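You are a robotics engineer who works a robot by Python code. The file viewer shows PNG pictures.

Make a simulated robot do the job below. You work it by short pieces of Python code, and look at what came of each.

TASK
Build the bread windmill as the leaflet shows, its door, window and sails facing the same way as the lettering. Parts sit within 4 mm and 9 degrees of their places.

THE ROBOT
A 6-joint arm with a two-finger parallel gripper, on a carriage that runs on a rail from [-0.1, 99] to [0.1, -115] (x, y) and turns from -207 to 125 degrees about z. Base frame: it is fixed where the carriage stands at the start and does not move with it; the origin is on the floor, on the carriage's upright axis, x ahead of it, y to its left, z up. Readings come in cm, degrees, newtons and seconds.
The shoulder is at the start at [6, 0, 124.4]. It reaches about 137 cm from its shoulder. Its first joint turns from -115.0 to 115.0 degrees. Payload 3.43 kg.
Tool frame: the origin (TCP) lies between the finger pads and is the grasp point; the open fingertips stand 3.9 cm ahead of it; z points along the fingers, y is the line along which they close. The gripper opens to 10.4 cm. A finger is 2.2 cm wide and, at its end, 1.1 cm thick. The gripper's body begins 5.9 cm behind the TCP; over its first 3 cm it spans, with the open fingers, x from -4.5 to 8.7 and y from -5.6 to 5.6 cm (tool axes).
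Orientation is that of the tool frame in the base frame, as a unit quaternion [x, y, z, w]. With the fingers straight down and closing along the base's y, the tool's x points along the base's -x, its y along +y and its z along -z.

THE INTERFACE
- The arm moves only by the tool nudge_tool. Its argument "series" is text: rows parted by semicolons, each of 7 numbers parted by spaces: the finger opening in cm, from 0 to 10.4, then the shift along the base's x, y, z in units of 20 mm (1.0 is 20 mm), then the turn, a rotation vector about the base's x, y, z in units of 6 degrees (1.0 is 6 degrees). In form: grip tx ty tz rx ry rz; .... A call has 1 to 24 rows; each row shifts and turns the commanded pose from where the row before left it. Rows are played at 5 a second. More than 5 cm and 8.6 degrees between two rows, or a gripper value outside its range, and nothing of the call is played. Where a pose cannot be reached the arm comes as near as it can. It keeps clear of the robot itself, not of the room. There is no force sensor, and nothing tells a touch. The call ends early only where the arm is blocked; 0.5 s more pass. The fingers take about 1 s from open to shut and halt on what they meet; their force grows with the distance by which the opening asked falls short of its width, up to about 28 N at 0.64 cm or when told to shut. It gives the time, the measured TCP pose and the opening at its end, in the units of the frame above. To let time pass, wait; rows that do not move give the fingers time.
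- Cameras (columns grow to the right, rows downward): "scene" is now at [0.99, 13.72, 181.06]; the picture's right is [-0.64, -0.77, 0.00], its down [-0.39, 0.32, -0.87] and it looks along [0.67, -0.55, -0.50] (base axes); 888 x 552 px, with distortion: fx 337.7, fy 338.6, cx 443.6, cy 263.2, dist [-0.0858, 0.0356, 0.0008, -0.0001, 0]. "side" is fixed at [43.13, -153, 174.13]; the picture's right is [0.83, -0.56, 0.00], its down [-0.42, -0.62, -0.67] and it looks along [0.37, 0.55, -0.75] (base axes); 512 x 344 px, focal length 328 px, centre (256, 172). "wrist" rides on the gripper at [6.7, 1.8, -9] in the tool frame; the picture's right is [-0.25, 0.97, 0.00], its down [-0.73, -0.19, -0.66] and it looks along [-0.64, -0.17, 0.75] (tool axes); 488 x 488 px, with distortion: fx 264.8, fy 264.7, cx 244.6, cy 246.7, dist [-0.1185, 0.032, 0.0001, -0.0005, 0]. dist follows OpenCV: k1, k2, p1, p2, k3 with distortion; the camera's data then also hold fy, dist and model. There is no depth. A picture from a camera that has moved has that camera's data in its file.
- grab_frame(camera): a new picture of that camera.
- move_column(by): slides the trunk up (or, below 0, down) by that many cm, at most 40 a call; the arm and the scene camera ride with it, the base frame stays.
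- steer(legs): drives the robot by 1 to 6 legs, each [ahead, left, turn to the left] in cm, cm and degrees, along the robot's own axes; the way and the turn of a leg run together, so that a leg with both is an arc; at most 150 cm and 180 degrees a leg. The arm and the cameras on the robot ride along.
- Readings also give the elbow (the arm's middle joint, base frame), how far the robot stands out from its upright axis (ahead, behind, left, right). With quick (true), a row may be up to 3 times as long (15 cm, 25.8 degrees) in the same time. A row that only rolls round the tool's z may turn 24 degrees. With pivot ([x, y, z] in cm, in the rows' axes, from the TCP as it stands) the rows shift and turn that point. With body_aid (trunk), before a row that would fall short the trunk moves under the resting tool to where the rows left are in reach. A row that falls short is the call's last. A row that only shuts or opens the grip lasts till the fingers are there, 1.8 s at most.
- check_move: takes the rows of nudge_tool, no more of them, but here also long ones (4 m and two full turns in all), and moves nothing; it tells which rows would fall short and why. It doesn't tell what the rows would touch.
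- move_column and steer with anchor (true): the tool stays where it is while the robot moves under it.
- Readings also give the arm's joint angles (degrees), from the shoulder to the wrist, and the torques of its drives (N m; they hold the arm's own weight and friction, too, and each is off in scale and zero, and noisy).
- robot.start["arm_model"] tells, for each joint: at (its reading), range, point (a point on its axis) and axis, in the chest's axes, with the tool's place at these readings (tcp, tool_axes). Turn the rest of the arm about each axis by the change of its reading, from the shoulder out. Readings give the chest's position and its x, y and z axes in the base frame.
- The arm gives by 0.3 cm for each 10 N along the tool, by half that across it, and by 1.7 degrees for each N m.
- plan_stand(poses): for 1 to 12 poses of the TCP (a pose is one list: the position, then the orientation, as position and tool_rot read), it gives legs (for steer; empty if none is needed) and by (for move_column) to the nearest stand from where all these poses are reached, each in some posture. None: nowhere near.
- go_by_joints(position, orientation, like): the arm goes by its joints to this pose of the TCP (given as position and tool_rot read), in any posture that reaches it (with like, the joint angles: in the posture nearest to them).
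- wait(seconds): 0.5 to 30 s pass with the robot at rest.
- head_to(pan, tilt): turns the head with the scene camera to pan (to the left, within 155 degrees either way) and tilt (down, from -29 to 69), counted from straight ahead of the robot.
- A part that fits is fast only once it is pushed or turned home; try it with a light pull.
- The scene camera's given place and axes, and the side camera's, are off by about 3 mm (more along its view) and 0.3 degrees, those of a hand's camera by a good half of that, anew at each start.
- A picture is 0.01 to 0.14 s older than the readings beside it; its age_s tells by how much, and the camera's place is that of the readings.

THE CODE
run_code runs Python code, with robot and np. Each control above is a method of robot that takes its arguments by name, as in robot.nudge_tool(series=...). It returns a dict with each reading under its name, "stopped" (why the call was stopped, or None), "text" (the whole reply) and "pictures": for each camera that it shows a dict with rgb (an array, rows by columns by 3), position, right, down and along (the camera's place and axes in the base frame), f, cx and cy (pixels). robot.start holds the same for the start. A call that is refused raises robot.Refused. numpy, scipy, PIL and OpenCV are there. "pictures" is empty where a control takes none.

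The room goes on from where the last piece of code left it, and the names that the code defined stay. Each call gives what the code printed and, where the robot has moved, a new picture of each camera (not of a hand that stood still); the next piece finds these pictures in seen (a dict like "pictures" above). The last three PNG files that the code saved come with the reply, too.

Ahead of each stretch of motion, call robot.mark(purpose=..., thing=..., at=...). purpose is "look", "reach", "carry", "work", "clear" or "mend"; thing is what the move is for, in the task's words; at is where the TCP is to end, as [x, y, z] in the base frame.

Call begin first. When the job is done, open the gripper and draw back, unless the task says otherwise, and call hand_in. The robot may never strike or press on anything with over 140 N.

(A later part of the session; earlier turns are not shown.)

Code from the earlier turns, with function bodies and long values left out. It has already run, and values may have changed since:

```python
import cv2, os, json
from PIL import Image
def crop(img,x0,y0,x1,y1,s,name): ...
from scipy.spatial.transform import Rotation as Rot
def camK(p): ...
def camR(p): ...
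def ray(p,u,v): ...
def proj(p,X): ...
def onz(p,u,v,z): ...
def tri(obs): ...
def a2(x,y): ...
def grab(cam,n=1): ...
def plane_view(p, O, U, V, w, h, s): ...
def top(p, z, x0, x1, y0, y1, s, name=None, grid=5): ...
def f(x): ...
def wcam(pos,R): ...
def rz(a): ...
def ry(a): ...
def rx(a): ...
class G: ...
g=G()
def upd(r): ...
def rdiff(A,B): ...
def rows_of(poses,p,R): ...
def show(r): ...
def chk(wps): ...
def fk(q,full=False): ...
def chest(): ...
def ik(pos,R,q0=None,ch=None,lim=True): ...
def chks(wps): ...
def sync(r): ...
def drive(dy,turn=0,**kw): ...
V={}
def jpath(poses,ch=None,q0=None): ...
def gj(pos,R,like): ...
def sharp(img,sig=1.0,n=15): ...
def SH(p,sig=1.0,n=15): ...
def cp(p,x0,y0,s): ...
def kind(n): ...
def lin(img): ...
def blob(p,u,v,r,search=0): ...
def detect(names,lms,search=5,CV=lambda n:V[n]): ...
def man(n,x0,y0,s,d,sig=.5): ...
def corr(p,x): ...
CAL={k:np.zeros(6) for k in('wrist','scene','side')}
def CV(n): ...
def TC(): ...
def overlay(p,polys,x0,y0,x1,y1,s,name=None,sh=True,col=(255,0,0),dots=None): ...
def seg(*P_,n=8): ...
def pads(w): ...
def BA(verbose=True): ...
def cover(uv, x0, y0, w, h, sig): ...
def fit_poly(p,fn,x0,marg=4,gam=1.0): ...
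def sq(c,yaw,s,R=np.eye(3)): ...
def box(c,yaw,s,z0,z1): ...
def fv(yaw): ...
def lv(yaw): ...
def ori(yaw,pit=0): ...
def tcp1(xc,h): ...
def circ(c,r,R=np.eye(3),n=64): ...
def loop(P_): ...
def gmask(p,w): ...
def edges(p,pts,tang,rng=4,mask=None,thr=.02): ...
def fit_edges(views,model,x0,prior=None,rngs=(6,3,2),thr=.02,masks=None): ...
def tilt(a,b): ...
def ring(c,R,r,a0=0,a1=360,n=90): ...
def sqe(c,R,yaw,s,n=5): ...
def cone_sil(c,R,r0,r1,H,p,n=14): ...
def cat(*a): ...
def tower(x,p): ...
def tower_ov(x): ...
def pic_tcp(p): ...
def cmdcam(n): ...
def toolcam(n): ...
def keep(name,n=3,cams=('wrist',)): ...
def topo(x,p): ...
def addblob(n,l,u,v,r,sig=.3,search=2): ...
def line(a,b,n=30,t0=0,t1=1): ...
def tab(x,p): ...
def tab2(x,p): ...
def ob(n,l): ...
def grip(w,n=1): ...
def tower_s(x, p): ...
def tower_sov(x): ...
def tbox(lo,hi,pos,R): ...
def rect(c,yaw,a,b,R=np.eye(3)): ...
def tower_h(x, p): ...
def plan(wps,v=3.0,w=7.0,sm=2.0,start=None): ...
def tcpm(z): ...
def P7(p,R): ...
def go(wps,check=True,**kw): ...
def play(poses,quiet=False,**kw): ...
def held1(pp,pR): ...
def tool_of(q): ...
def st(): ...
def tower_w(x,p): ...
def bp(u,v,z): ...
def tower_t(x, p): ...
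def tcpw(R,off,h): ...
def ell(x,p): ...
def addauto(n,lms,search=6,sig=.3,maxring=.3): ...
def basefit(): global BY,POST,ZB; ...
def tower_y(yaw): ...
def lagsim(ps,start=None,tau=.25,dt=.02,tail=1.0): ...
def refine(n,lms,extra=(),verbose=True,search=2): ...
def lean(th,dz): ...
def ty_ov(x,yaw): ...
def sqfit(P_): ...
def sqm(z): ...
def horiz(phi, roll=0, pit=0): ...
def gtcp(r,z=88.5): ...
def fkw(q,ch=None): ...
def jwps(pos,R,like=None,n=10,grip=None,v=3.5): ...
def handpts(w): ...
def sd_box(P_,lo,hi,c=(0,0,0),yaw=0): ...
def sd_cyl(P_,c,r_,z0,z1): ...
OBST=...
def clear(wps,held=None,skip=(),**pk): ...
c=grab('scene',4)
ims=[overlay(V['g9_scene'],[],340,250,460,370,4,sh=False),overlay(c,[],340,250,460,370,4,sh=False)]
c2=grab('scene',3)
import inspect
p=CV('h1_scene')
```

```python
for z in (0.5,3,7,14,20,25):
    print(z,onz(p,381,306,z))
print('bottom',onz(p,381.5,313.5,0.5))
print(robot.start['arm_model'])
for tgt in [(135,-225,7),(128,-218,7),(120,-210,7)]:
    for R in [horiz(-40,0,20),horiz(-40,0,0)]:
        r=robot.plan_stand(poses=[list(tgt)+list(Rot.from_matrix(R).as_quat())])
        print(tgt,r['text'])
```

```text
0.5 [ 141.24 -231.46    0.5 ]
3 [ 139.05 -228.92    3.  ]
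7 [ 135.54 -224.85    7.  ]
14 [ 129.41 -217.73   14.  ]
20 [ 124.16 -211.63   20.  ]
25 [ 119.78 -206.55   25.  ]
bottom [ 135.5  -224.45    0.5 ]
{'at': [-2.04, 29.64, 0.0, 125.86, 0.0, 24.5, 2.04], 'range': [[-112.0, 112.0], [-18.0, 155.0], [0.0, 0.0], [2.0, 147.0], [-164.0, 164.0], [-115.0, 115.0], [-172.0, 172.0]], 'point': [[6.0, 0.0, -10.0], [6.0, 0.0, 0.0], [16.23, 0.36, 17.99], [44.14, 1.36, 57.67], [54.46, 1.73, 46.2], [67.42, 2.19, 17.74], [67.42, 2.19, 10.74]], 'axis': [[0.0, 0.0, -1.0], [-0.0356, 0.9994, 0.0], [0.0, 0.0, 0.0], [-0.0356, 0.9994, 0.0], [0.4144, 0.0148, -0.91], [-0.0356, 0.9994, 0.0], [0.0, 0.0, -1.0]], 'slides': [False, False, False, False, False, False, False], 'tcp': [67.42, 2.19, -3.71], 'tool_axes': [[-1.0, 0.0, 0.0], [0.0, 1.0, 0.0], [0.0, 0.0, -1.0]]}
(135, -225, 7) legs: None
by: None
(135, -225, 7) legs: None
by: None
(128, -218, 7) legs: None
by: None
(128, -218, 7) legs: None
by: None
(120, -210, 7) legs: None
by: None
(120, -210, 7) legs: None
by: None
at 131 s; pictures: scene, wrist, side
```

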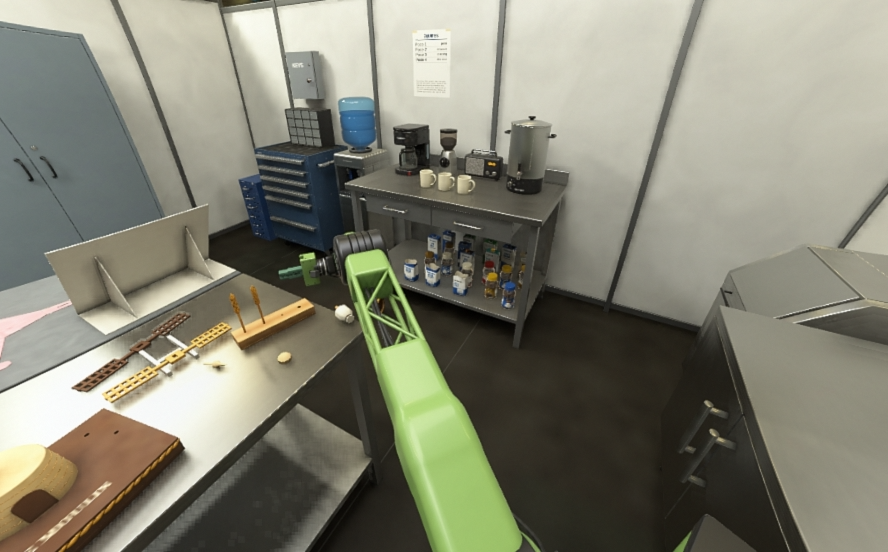

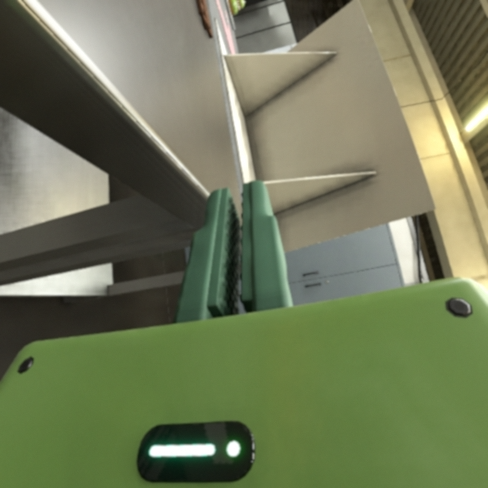

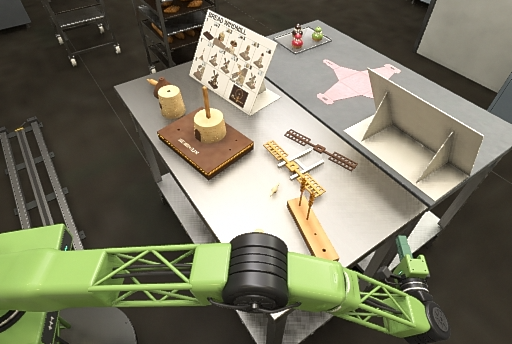

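```python
print([(k,np.round(v['tcp'],1).tolist() if 'tcp' in v else None) for k,v in V.items() if not k.endswith('_side') and not k.endswith('_scene')])
print([k for k in V if k.endswith('_side') or k.endswith('_scene')])
d=np.array([135.5-.1,-224.5+115]);D=np.linalg.norm(d);d/=D;hd=np.degrees(np.arctan2(d[1],d[0]));print(D,hd)
for L in (134,136,138,139,140,141,142):
    tgt=[.1+d[0]*L,-115+d[1]*L,18]
    r=robot.plan_stand(poses=[list(tgt)+list(Rot.from_matrix(horiz(hd,0,8.6)).as_quat())])
    print(L,r['text'].replace('\n',' '))
```

```text
[('w0', [67.4, 2.2, 120.7]), ('c0', None), ('w1', [67.4, -43.8, 120.6]), ('leaf1', [88.2, -40.4, 117.0]), ('w2', [71.0, -56.8, 117.0]), ('w3', [71.1, -56.8, 117.0]), ('w4', [70.9, -75.8, 117.1]), ('w5', [71.3, -98.5, 117.0]), ('s0', None), ('tool', None), ('w6', [69.5, -95.5, 98.1]), ('w7', [69.4, -95.3, 100.4]), ('w8', [71.0, -97.0, 96.7]), ('w9', [71.8, -96.8, 96.6]), ('w10', [71.8, -96.8, 96.6]), ('w11', [71.8, -96.7, 98.7]), ('w12', [72.4, -97.0, 97.3]), ('w13', [72.3, -97.0, 97.2]), ('w14', [72.6, -97.0, 98.6]), ('w15', [76.4, -97.0, 100.4]), ('w16', [76.2, -96.9, 97.9]), ('w17', [76.0, -96.8, 97.0]), ('w18', [76.1, -96.7, 98.7]), ('w19', [80.6, -72.0, 123.0]), ('w20', [82.0, -66.4, 122.6]), ('w21', [81.8, -66.2, 121.2]), ('w22', [77.0, -76.4, 101.3]), ('w23', [76.9, -76.4, 101.2]), ('w24', [77.0, -76.2, 102.4]), ('w25', [78.4, -77.4, 103.7]), ('w26', [78.3, -77.4, 102.1]), ('w27', [77.0, -76.4, 101.6]), ('w28', [77.0, -76.3, 101.6]), ('w29', [77.0, -76.3, 102.9]), ('w30', [81.8, -66.2, 122.9]), ('w31', [80.4, -74.0, 103.9]), ('w32', [79.8, -72.4, 101.5]), ('w33', [79.5, -74.0, 103.2]), ('w34', [81.8, -66.4, 122.7]), ('w35', [81.6, -66.3, 121.0]), ('w36', [81.7, -66.6, 107.4]), ('w37', [81.8, -68.5, 102.8]), ('w38', [82.2, -69.1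, 105.0]), ('g1', [105.2, -121.2, 97.6]), ('g2', [105.5, -121.7, 93.0]), ('g3', [113.5, -112.7, 92.2]), ('g4', [111.3, -123.2, 92.0]), ('g5', [88.2, -161.6, 100.2]), ('g6', [101.2, -141.2, 88.6]), ('g7', [104.2, -137.8, 88.4]), ('g8', [104.2, -137.8, 88.5]), ('g9', [104.1, -137.8, 90.9]), ('h1', [104.1, -137.8, 90.9])]
['w1_scene', 'leaf1_scene', 'w2_scene', 'w3_scene', 'w4_scene', 'w5_scene', 'w7_side', 'w7_scene', 'w8_side', 'w8_scene', 'w9_side', 'w9_scene', 'w10_side', 'w10_scene', 'w11_side', 'w11_scene', 'w14_side', 'w14_scene', 'w15_side', 'w15_scene', 'w16_side', 'w16_scene', 'w18_side', 'w18_scene', 'w19_side', 'w19_scene', 'w20_side', 'w20_scene', 'w21_side', 'w21_scene', 'w23_scene', 'w23_side', 'w24_scene', 'w24_side', 'w25_scene', 'w25_side', 'w27_scene', 'w27_side', 'w29_side', 'w29_scene', 'w30_side', 'w30_scene', 'w31_scene', 'w31_side', 'w34_side', 'w34_scene', 'w37_side', 'w37_scene', 'w38_side', 'w38_scene', 'g1_side', 'g1_scene', 'g4_side', 'g4_scene', 'g5_side', 'g5_scene', 'g6_side', 'g6_scene', 'g9_side', 'g9_scene', 'h1_scene', 'h1_side']
174.13618234014436 -38.96298488558766
134 legs: None by: None
136 legs: None by: None
138 legs: None by: None
139 legs: None by: None
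140 legs: None by: None
141 legs: None by: None
142 legs: None by: None
at 131 s; pictures: scene, wrist, side
```

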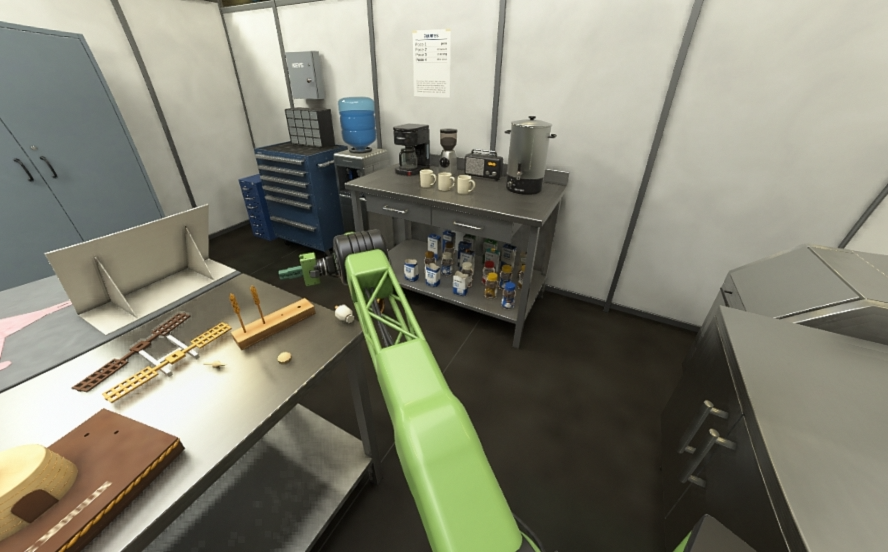

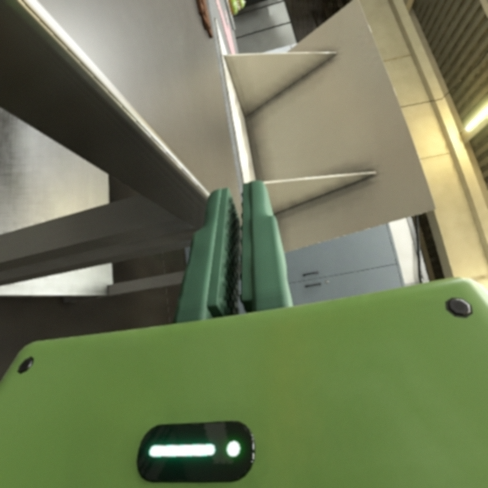

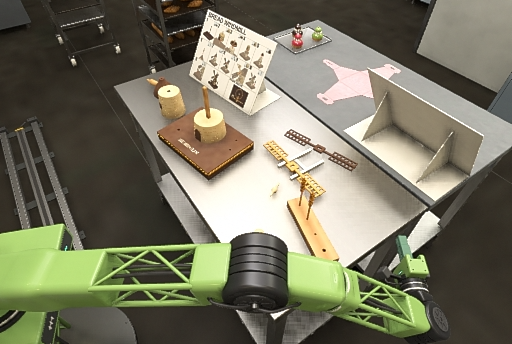

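```python
im=np.vstack([np.hstack([V[k]['rgb'] for k in ('g1','g2','g3')]),np.hstack([V[k]['rgb'] for k in ('g4','g5','g6')]),np.hstack([V[k]['rgb'] for k in ('g7','g8','g9')])])
Image.fromarray(im).save('a.png')
Image.fromarray(cv2.resize(V['g1']['rgb'],None,fx=2.4,fy=2.4,interpolation=cv2.INTER_CUBIC)).save('b.png')
for L in (80,100,110,120,125,130,132):
    tgt=[.1+d[0]*L,-115+d[1]*L,18]
    r=robot.plan_stand(poses=[list(tgt)+list(Rot.from_matrix(horiz(hd,90,15)).as_quat())])
    print(L,r['text'].replace('\n',' '))
```

```text
80 legs: [[0.0, 0.0, -30.0]] by: -20.0
100 legs: [[0.69, -1.55, 0.0], [0.0, 0.0, -30.0]] by: -50.0
110 legs: [[3.36, -7.94, 0.0], [0.0, 0.0, -15.0]] by: -50.0
120 legs: [[6.02, -14.33, 0.0], [0.0, 0.0, -15.0]] by: -50.0
125 legs: [[6.91, -16.45, 0.0], [0.0, 0.0, -15.0]] by: -50.0
130 legs: None by: None
132 legs: None by: None
at 131 s; pictures: scene, wrist, side, a.png, b.png
```

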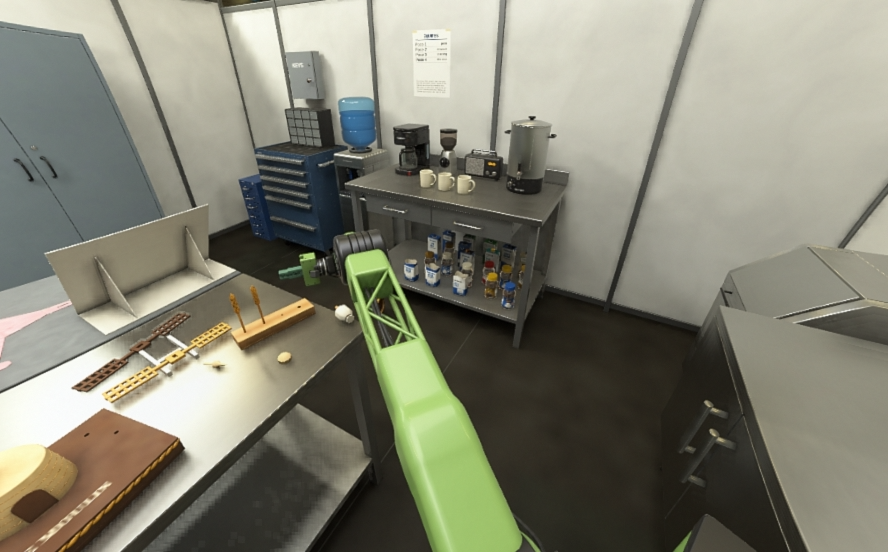

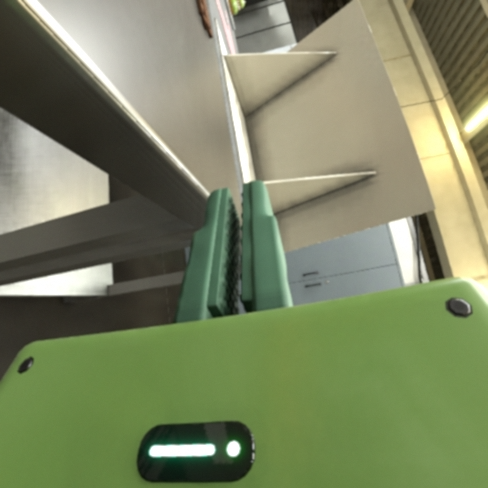

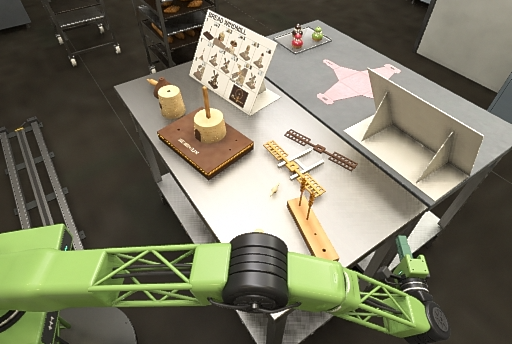

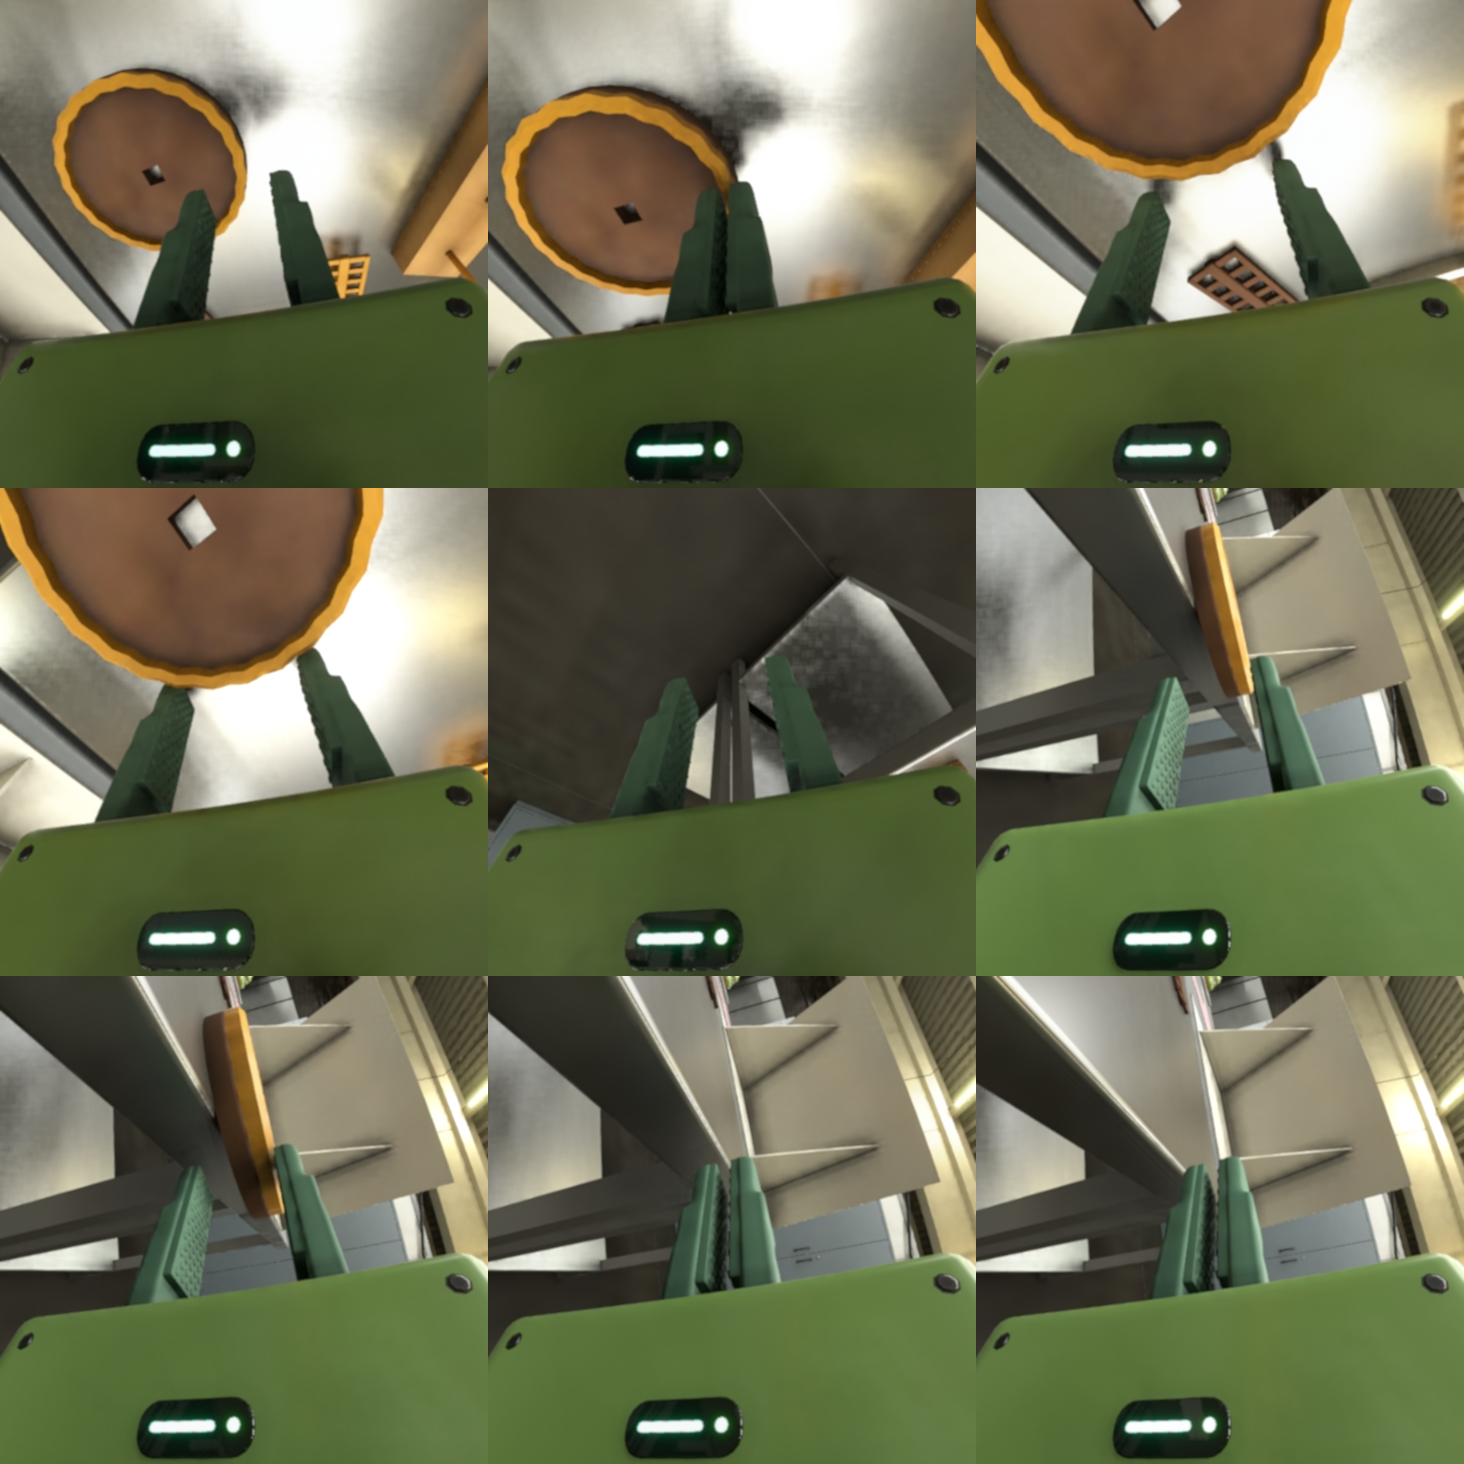

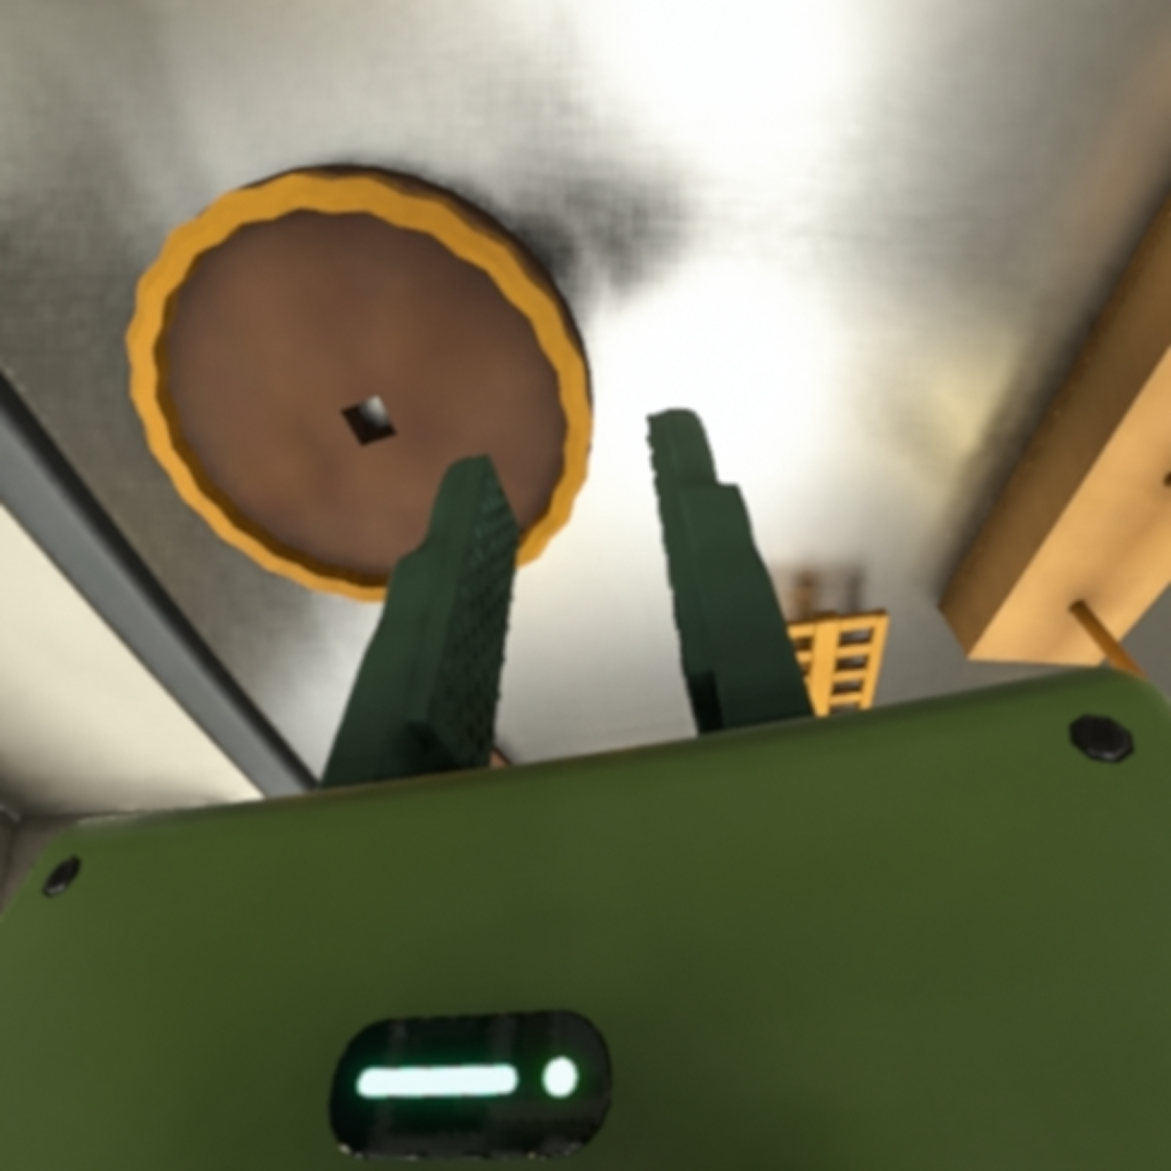

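```python
OBST.pop('gallery',None)
tg=np.array([98,-139,108.]);Rt=ori(-30)
print(ik(tg,Rt,[0,60,0,70,0,50,0]))
wps=jwps(tg,Rt,like=[0,60,0,70,0,50,0],grip=2.5,v=4)
print(np.round([w[0] for w in wps],1))
clear(wps,v=4,w=8)
# full stretch test (nothing moves)
c,C=chest();sh=c+C@np.array([6,0,0.])
for L in (133,135,136,136.5,136.8,137):
    dd=rz(-35)@ry(-10)@np.array([1,0,0.])
    print(L,chks([(sh+dd*L,horiz(-35,90,-10))])[:300])
```

```text
(array([ 5.72, 54.77,  0.  , 46.97, -0.  , 78.27,  1.68]), 1.8895925235866052e-06)
[[ 103.9 -135.7   91.7]
 [ 103.4 -134.2   92.5]
 [ 102.7 -133.3   93.3]
 [ 102.  -132.9   94.3]
 [ 101.2 -133.1   95.5]
 [ 100.4 -133.7   97.1]
 [  99.7 -134.6   99.1]
 [  99.1 -135.9  101.5]
 [  98.5 -137.4  104.5]
 [  98.  -139.   108. ]]
14 rows; clearance {'table': (1.77, 0.4)}
133 would fall short: row 1 (row 1: joint 4 at its end (1 is at the shoulder); short by 3.7 cm and 12.0 degrees; no clear posture reaches the last pose from here; with body_aid the robot looks for a place from which the rows are in reach)
135 would fall short: row 1 (row 1: joint 4 at its end (1 is at the shoulder); short by 3.9 cm and 11.0 degrees; no clear posture reaches the last pose from here; with body_aid the robot looks for a place from which the rows are in reach)
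136 would fall short: row 1 (row 1: joint 4 at its end (1 is at the shoulder); short by 3.0 cm and 9.0 degrees; the last pose is in reach with the trunk moved by -5.0 cm; with body_aid the robot looks for a place from which the rows are in reach)
136.5 would fall short: row 1 (row 1: joint 4 at its end (1 is at the shoulder); short by 3.1 cm and 9.0 degrees; another posture of the arm reaches the last pose; with body_aid the robot looks for a place from which the rows are in reach)
136.8 would fall short: row 1 (row 1: joint 4 at its end (1 is at the shoulder); short by 3.1 cm and 9.0 degrees; another posture of the arm reaches the last pose; with body_aid the robot looks for a place from which the rows are in reach)
137 would fall short: row 1 (row 1: joint 4 at its end (1 is at the shoulder); short by 3.1 cm and 8.0 degrees; no clear posture reaches the last pose from here; with body_aid the robot looks for a place from which the rows are in reach)
at 131 s; pictures: scene, wrist, side
```

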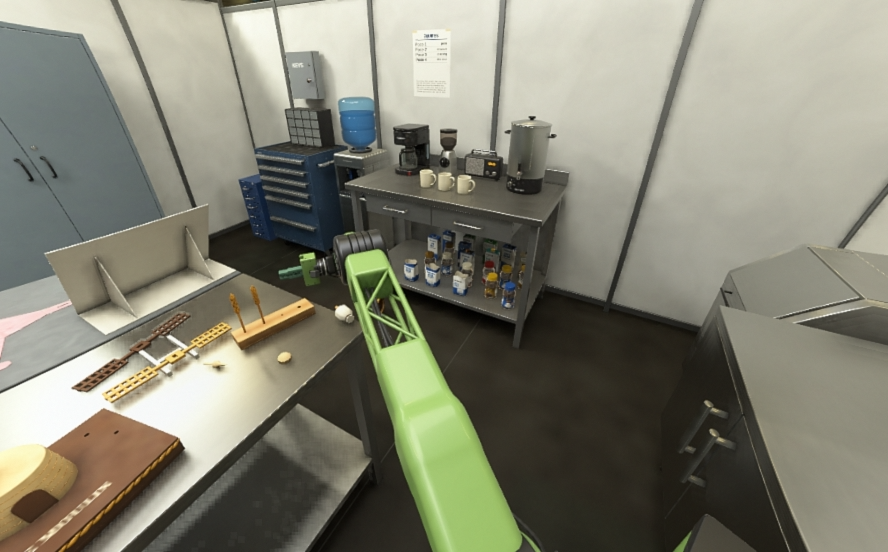

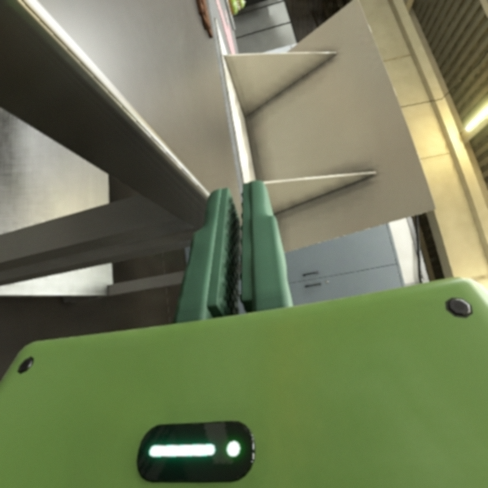

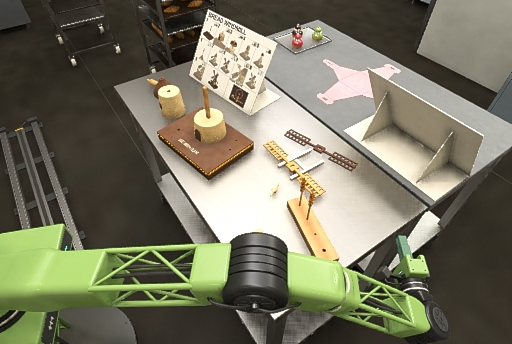

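```python
ts=np.linspace(0,1,11)[1:]
wps=[(w[0]+np.array([0,-4,3.5])*np.sin(np.pi*t),w[1],w[2],w[3]) for w,t in zip(wps,ts)]
clear(wps,v=4,w=8)
robot.mark(purpose='mend',thing='gallery (fallen to the floor)',at=[float(a) for a in tg])
go(wps,v=4,w=8)
keep('h2',n=6,cams=('wrist','scene','side'))
for k,nm in (('h2','a.png'),('h2_scene','b.png')):
    p=CV(k);uv=proj(p,np.array([135.5,-224.5,7]));print(uv);u,v=np.round(np.ravel(uv)).astype(int)
    crop(p['rgb'],max(u-35,0),max(v-35,0),u+35,v+35,14,nm)
```

```text
14 rows; clearance {'table': (1.97, 0.0)}
t 134.2 pos [97.99, -138.99, 107.92] err [-0.01  0.01 -0.08] rot err [ 0.11 -0.03  0.09] grip 2.52 J [5.8, 54.7, 0.0, 47.2, 0.1, 78.1, 1.4] stopped None
h2 pic-cmd [ 0.04 -0.18 -0.06] [ 0.24 -0.14  0.18]
[[180.49 243.12]]
[[380.77 306.28]]
at 134 s; pictures: scene, wrist, side, a.png, b.png
```

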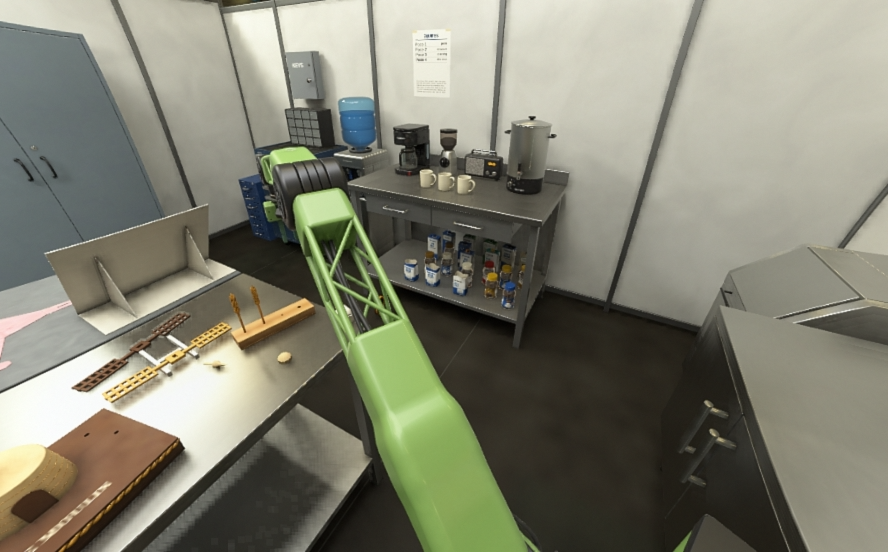

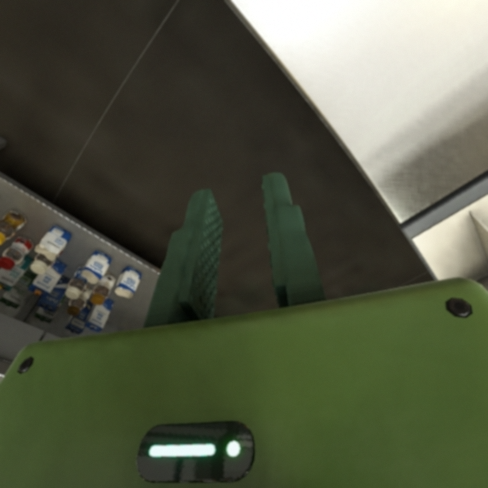

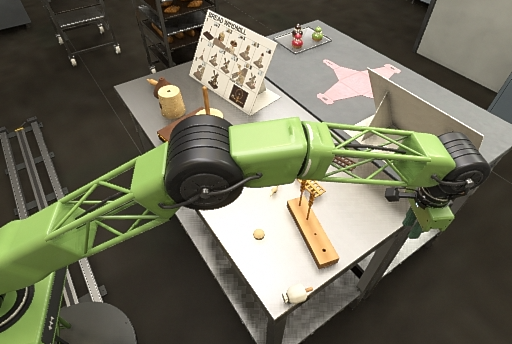

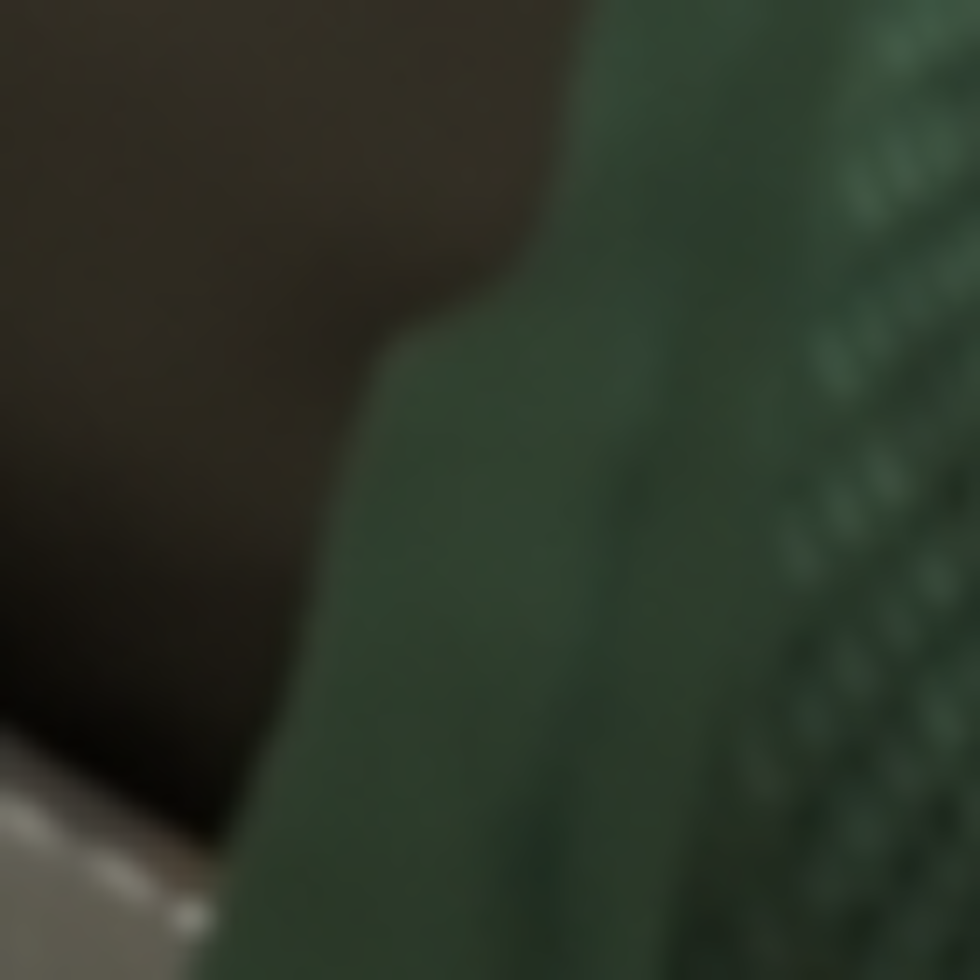

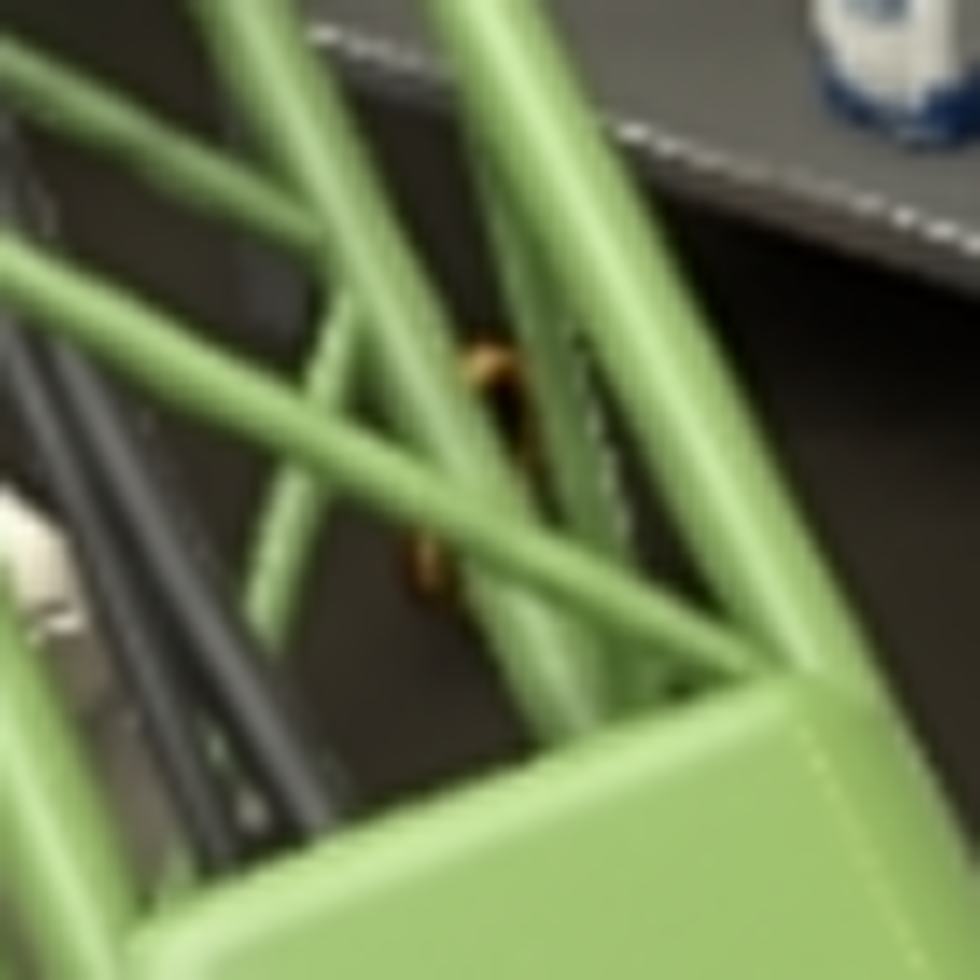

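```python
grip(7.0)
keep('h3',n=8,cams=('wrist',))
p=CV('h3');uv=proj(p,np.array([135.5,-224.5,7]));print(uv);u,v=np.round(np.ravel(uv)).astype(int)
crop(p['rgb'],max(u-35,0),max(v-35,0),u+35,v+35,14,'a.png');print(u-35,v-35)
```

```text
t 135.0 pos [98.05, -138.91, 107.93] err [ 0.05  0.09 -0.07] rot err [ 0.11 -0.03  0.09] grip 7.01 J [5.8, 54.8, 0.0, 47.1, 0.1, 78.1, 1.5] stopped None
h3 pic-cmd [-0.02 -0.11 -0.1 ] [ 0.31 -0.09  0.2 ]
[[180.38 243.63]]
145 209
at 135 s; pictures: scene, wrist, side, a.png
```

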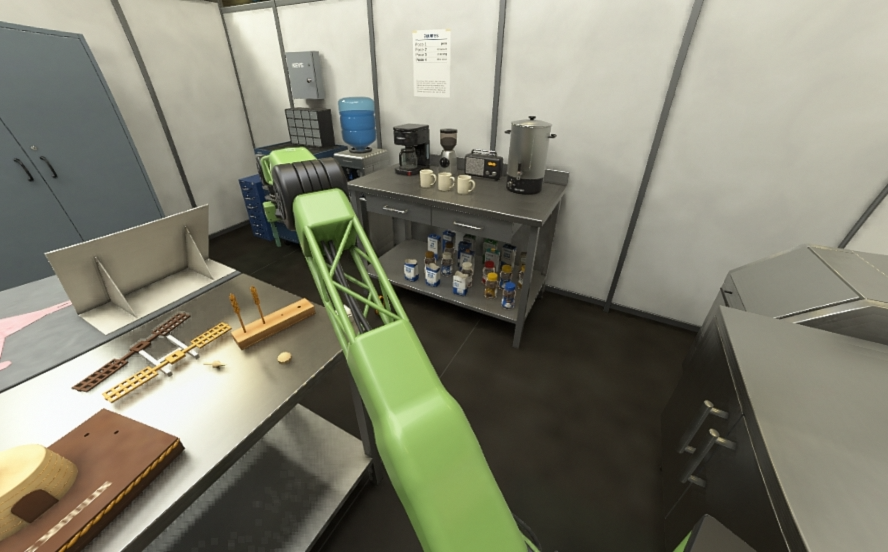

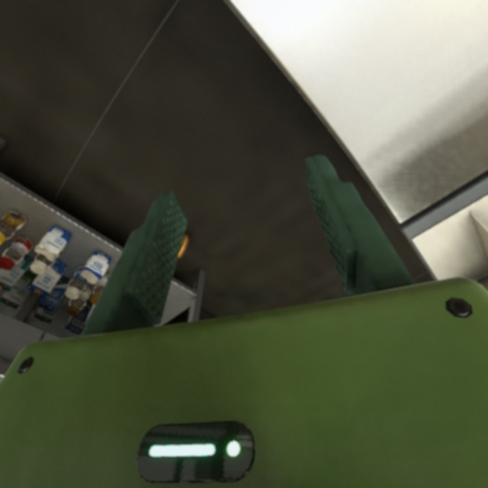

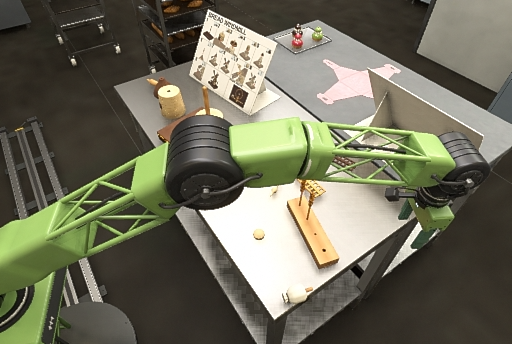

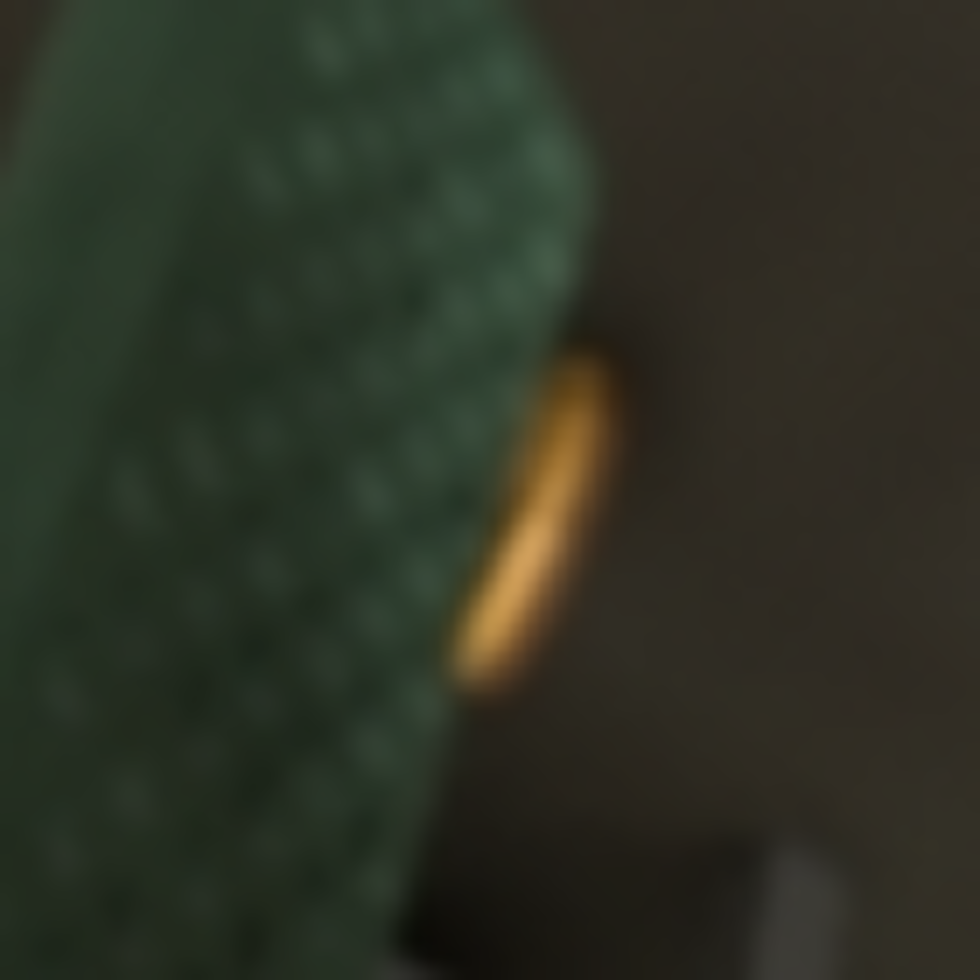

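```python
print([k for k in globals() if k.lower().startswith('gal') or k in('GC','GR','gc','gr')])
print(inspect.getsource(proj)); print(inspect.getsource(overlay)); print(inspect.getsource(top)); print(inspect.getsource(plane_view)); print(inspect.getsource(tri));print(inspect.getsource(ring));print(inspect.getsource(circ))
crop(V['h1_side']['rgb'],170,0,400,150,6,'a.png')
Image.fromarray(cv2.resize(V['w3_scene']['rgb'],None,fx=1.7,fy=1.7,interpolation=cv2.INTER_CUBIC)).save('b.png')
Image.fromarray(cv2.resize(V['w38_scene']['rgb'],None,fx=1.7,fy=1.7,interpolation=cv2.INTER_CUBIC)).save('c.png')
```

```text
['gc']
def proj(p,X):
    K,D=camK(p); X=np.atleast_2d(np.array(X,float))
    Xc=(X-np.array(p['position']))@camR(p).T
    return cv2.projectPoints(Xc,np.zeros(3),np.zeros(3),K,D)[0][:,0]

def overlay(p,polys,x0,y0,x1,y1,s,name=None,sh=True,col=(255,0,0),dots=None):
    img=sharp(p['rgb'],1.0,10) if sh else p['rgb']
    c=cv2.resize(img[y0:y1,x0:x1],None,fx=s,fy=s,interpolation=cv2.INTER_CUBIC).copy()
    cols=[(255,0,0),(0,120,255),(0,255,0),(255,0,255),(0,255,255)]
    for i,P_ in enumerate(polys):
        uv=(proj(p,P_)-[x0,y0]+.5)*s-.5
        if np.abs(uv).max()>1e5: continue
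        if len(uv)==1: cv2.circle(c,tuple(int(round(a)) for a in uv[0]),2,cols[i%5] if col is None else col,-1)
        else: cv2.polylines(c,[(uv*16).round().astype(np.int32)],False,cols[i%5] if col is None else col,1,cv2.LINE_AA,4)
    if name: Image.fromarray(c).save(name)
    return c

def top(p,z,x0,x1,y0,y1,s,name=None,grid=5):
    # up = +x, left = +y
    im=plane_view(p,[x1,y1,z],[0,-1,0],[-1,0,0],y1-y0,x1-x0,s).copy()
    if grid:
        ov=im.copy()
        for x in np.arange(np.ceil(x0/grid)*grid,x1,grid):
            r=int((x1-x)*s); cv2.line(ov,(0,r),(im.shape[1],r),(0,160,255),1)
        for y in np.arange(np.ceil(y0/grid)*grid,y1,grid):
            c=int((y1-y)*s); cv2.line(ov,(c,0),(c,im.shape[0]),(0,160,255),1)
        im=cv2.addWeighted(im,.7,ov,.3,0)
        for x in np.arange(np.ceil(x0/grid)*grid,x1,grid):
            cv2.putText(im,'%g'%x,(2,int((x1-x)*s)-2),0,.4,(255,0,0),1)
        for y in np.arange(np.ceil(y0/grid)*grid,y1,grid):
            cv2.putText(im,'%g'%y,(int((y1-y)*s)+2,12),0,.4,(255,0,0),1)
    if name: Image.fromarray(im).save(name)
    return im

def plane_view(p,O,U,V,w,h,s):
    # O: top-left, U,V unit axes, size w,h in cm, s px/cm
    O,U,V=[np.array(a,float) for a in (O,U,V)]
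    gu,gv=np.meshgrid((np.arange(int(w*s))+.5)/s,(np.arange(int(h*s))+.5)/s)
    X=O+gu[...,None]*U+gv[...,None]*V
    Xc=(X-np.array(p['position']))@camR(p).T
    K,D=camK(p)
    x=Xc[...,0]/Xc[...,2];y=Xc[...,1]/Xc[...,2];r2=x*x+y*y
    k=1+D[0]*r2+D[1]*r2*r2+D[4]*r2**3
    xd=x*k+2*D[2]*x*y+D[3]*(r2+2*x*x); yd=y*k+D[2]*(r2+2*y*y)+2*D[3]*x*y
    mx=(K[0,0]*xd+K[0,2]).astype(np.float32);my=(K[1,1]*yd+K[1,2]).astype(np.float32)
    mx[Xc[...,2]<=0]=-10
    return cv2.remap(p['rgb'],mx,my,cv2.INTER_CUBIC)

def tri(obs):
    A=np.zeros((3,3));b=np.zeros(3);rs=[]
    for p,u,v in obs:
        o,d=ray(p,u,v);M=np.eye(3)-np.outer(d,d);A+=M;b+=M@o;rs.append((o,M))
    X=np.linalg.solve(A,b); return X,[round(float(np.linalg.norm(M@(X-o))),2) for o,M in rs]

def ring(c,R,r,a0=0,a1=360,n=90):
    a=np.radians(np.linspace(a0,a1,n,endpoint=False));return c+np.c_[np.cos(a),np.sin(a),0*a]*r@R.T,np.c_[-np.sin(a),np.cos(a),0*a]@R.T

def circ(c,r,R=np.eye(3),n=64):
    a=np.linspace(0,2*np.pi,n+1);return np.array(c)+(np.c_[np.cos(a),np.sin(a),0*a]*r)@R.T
at 135 s; pictures: a.png, b.png, c.png
```

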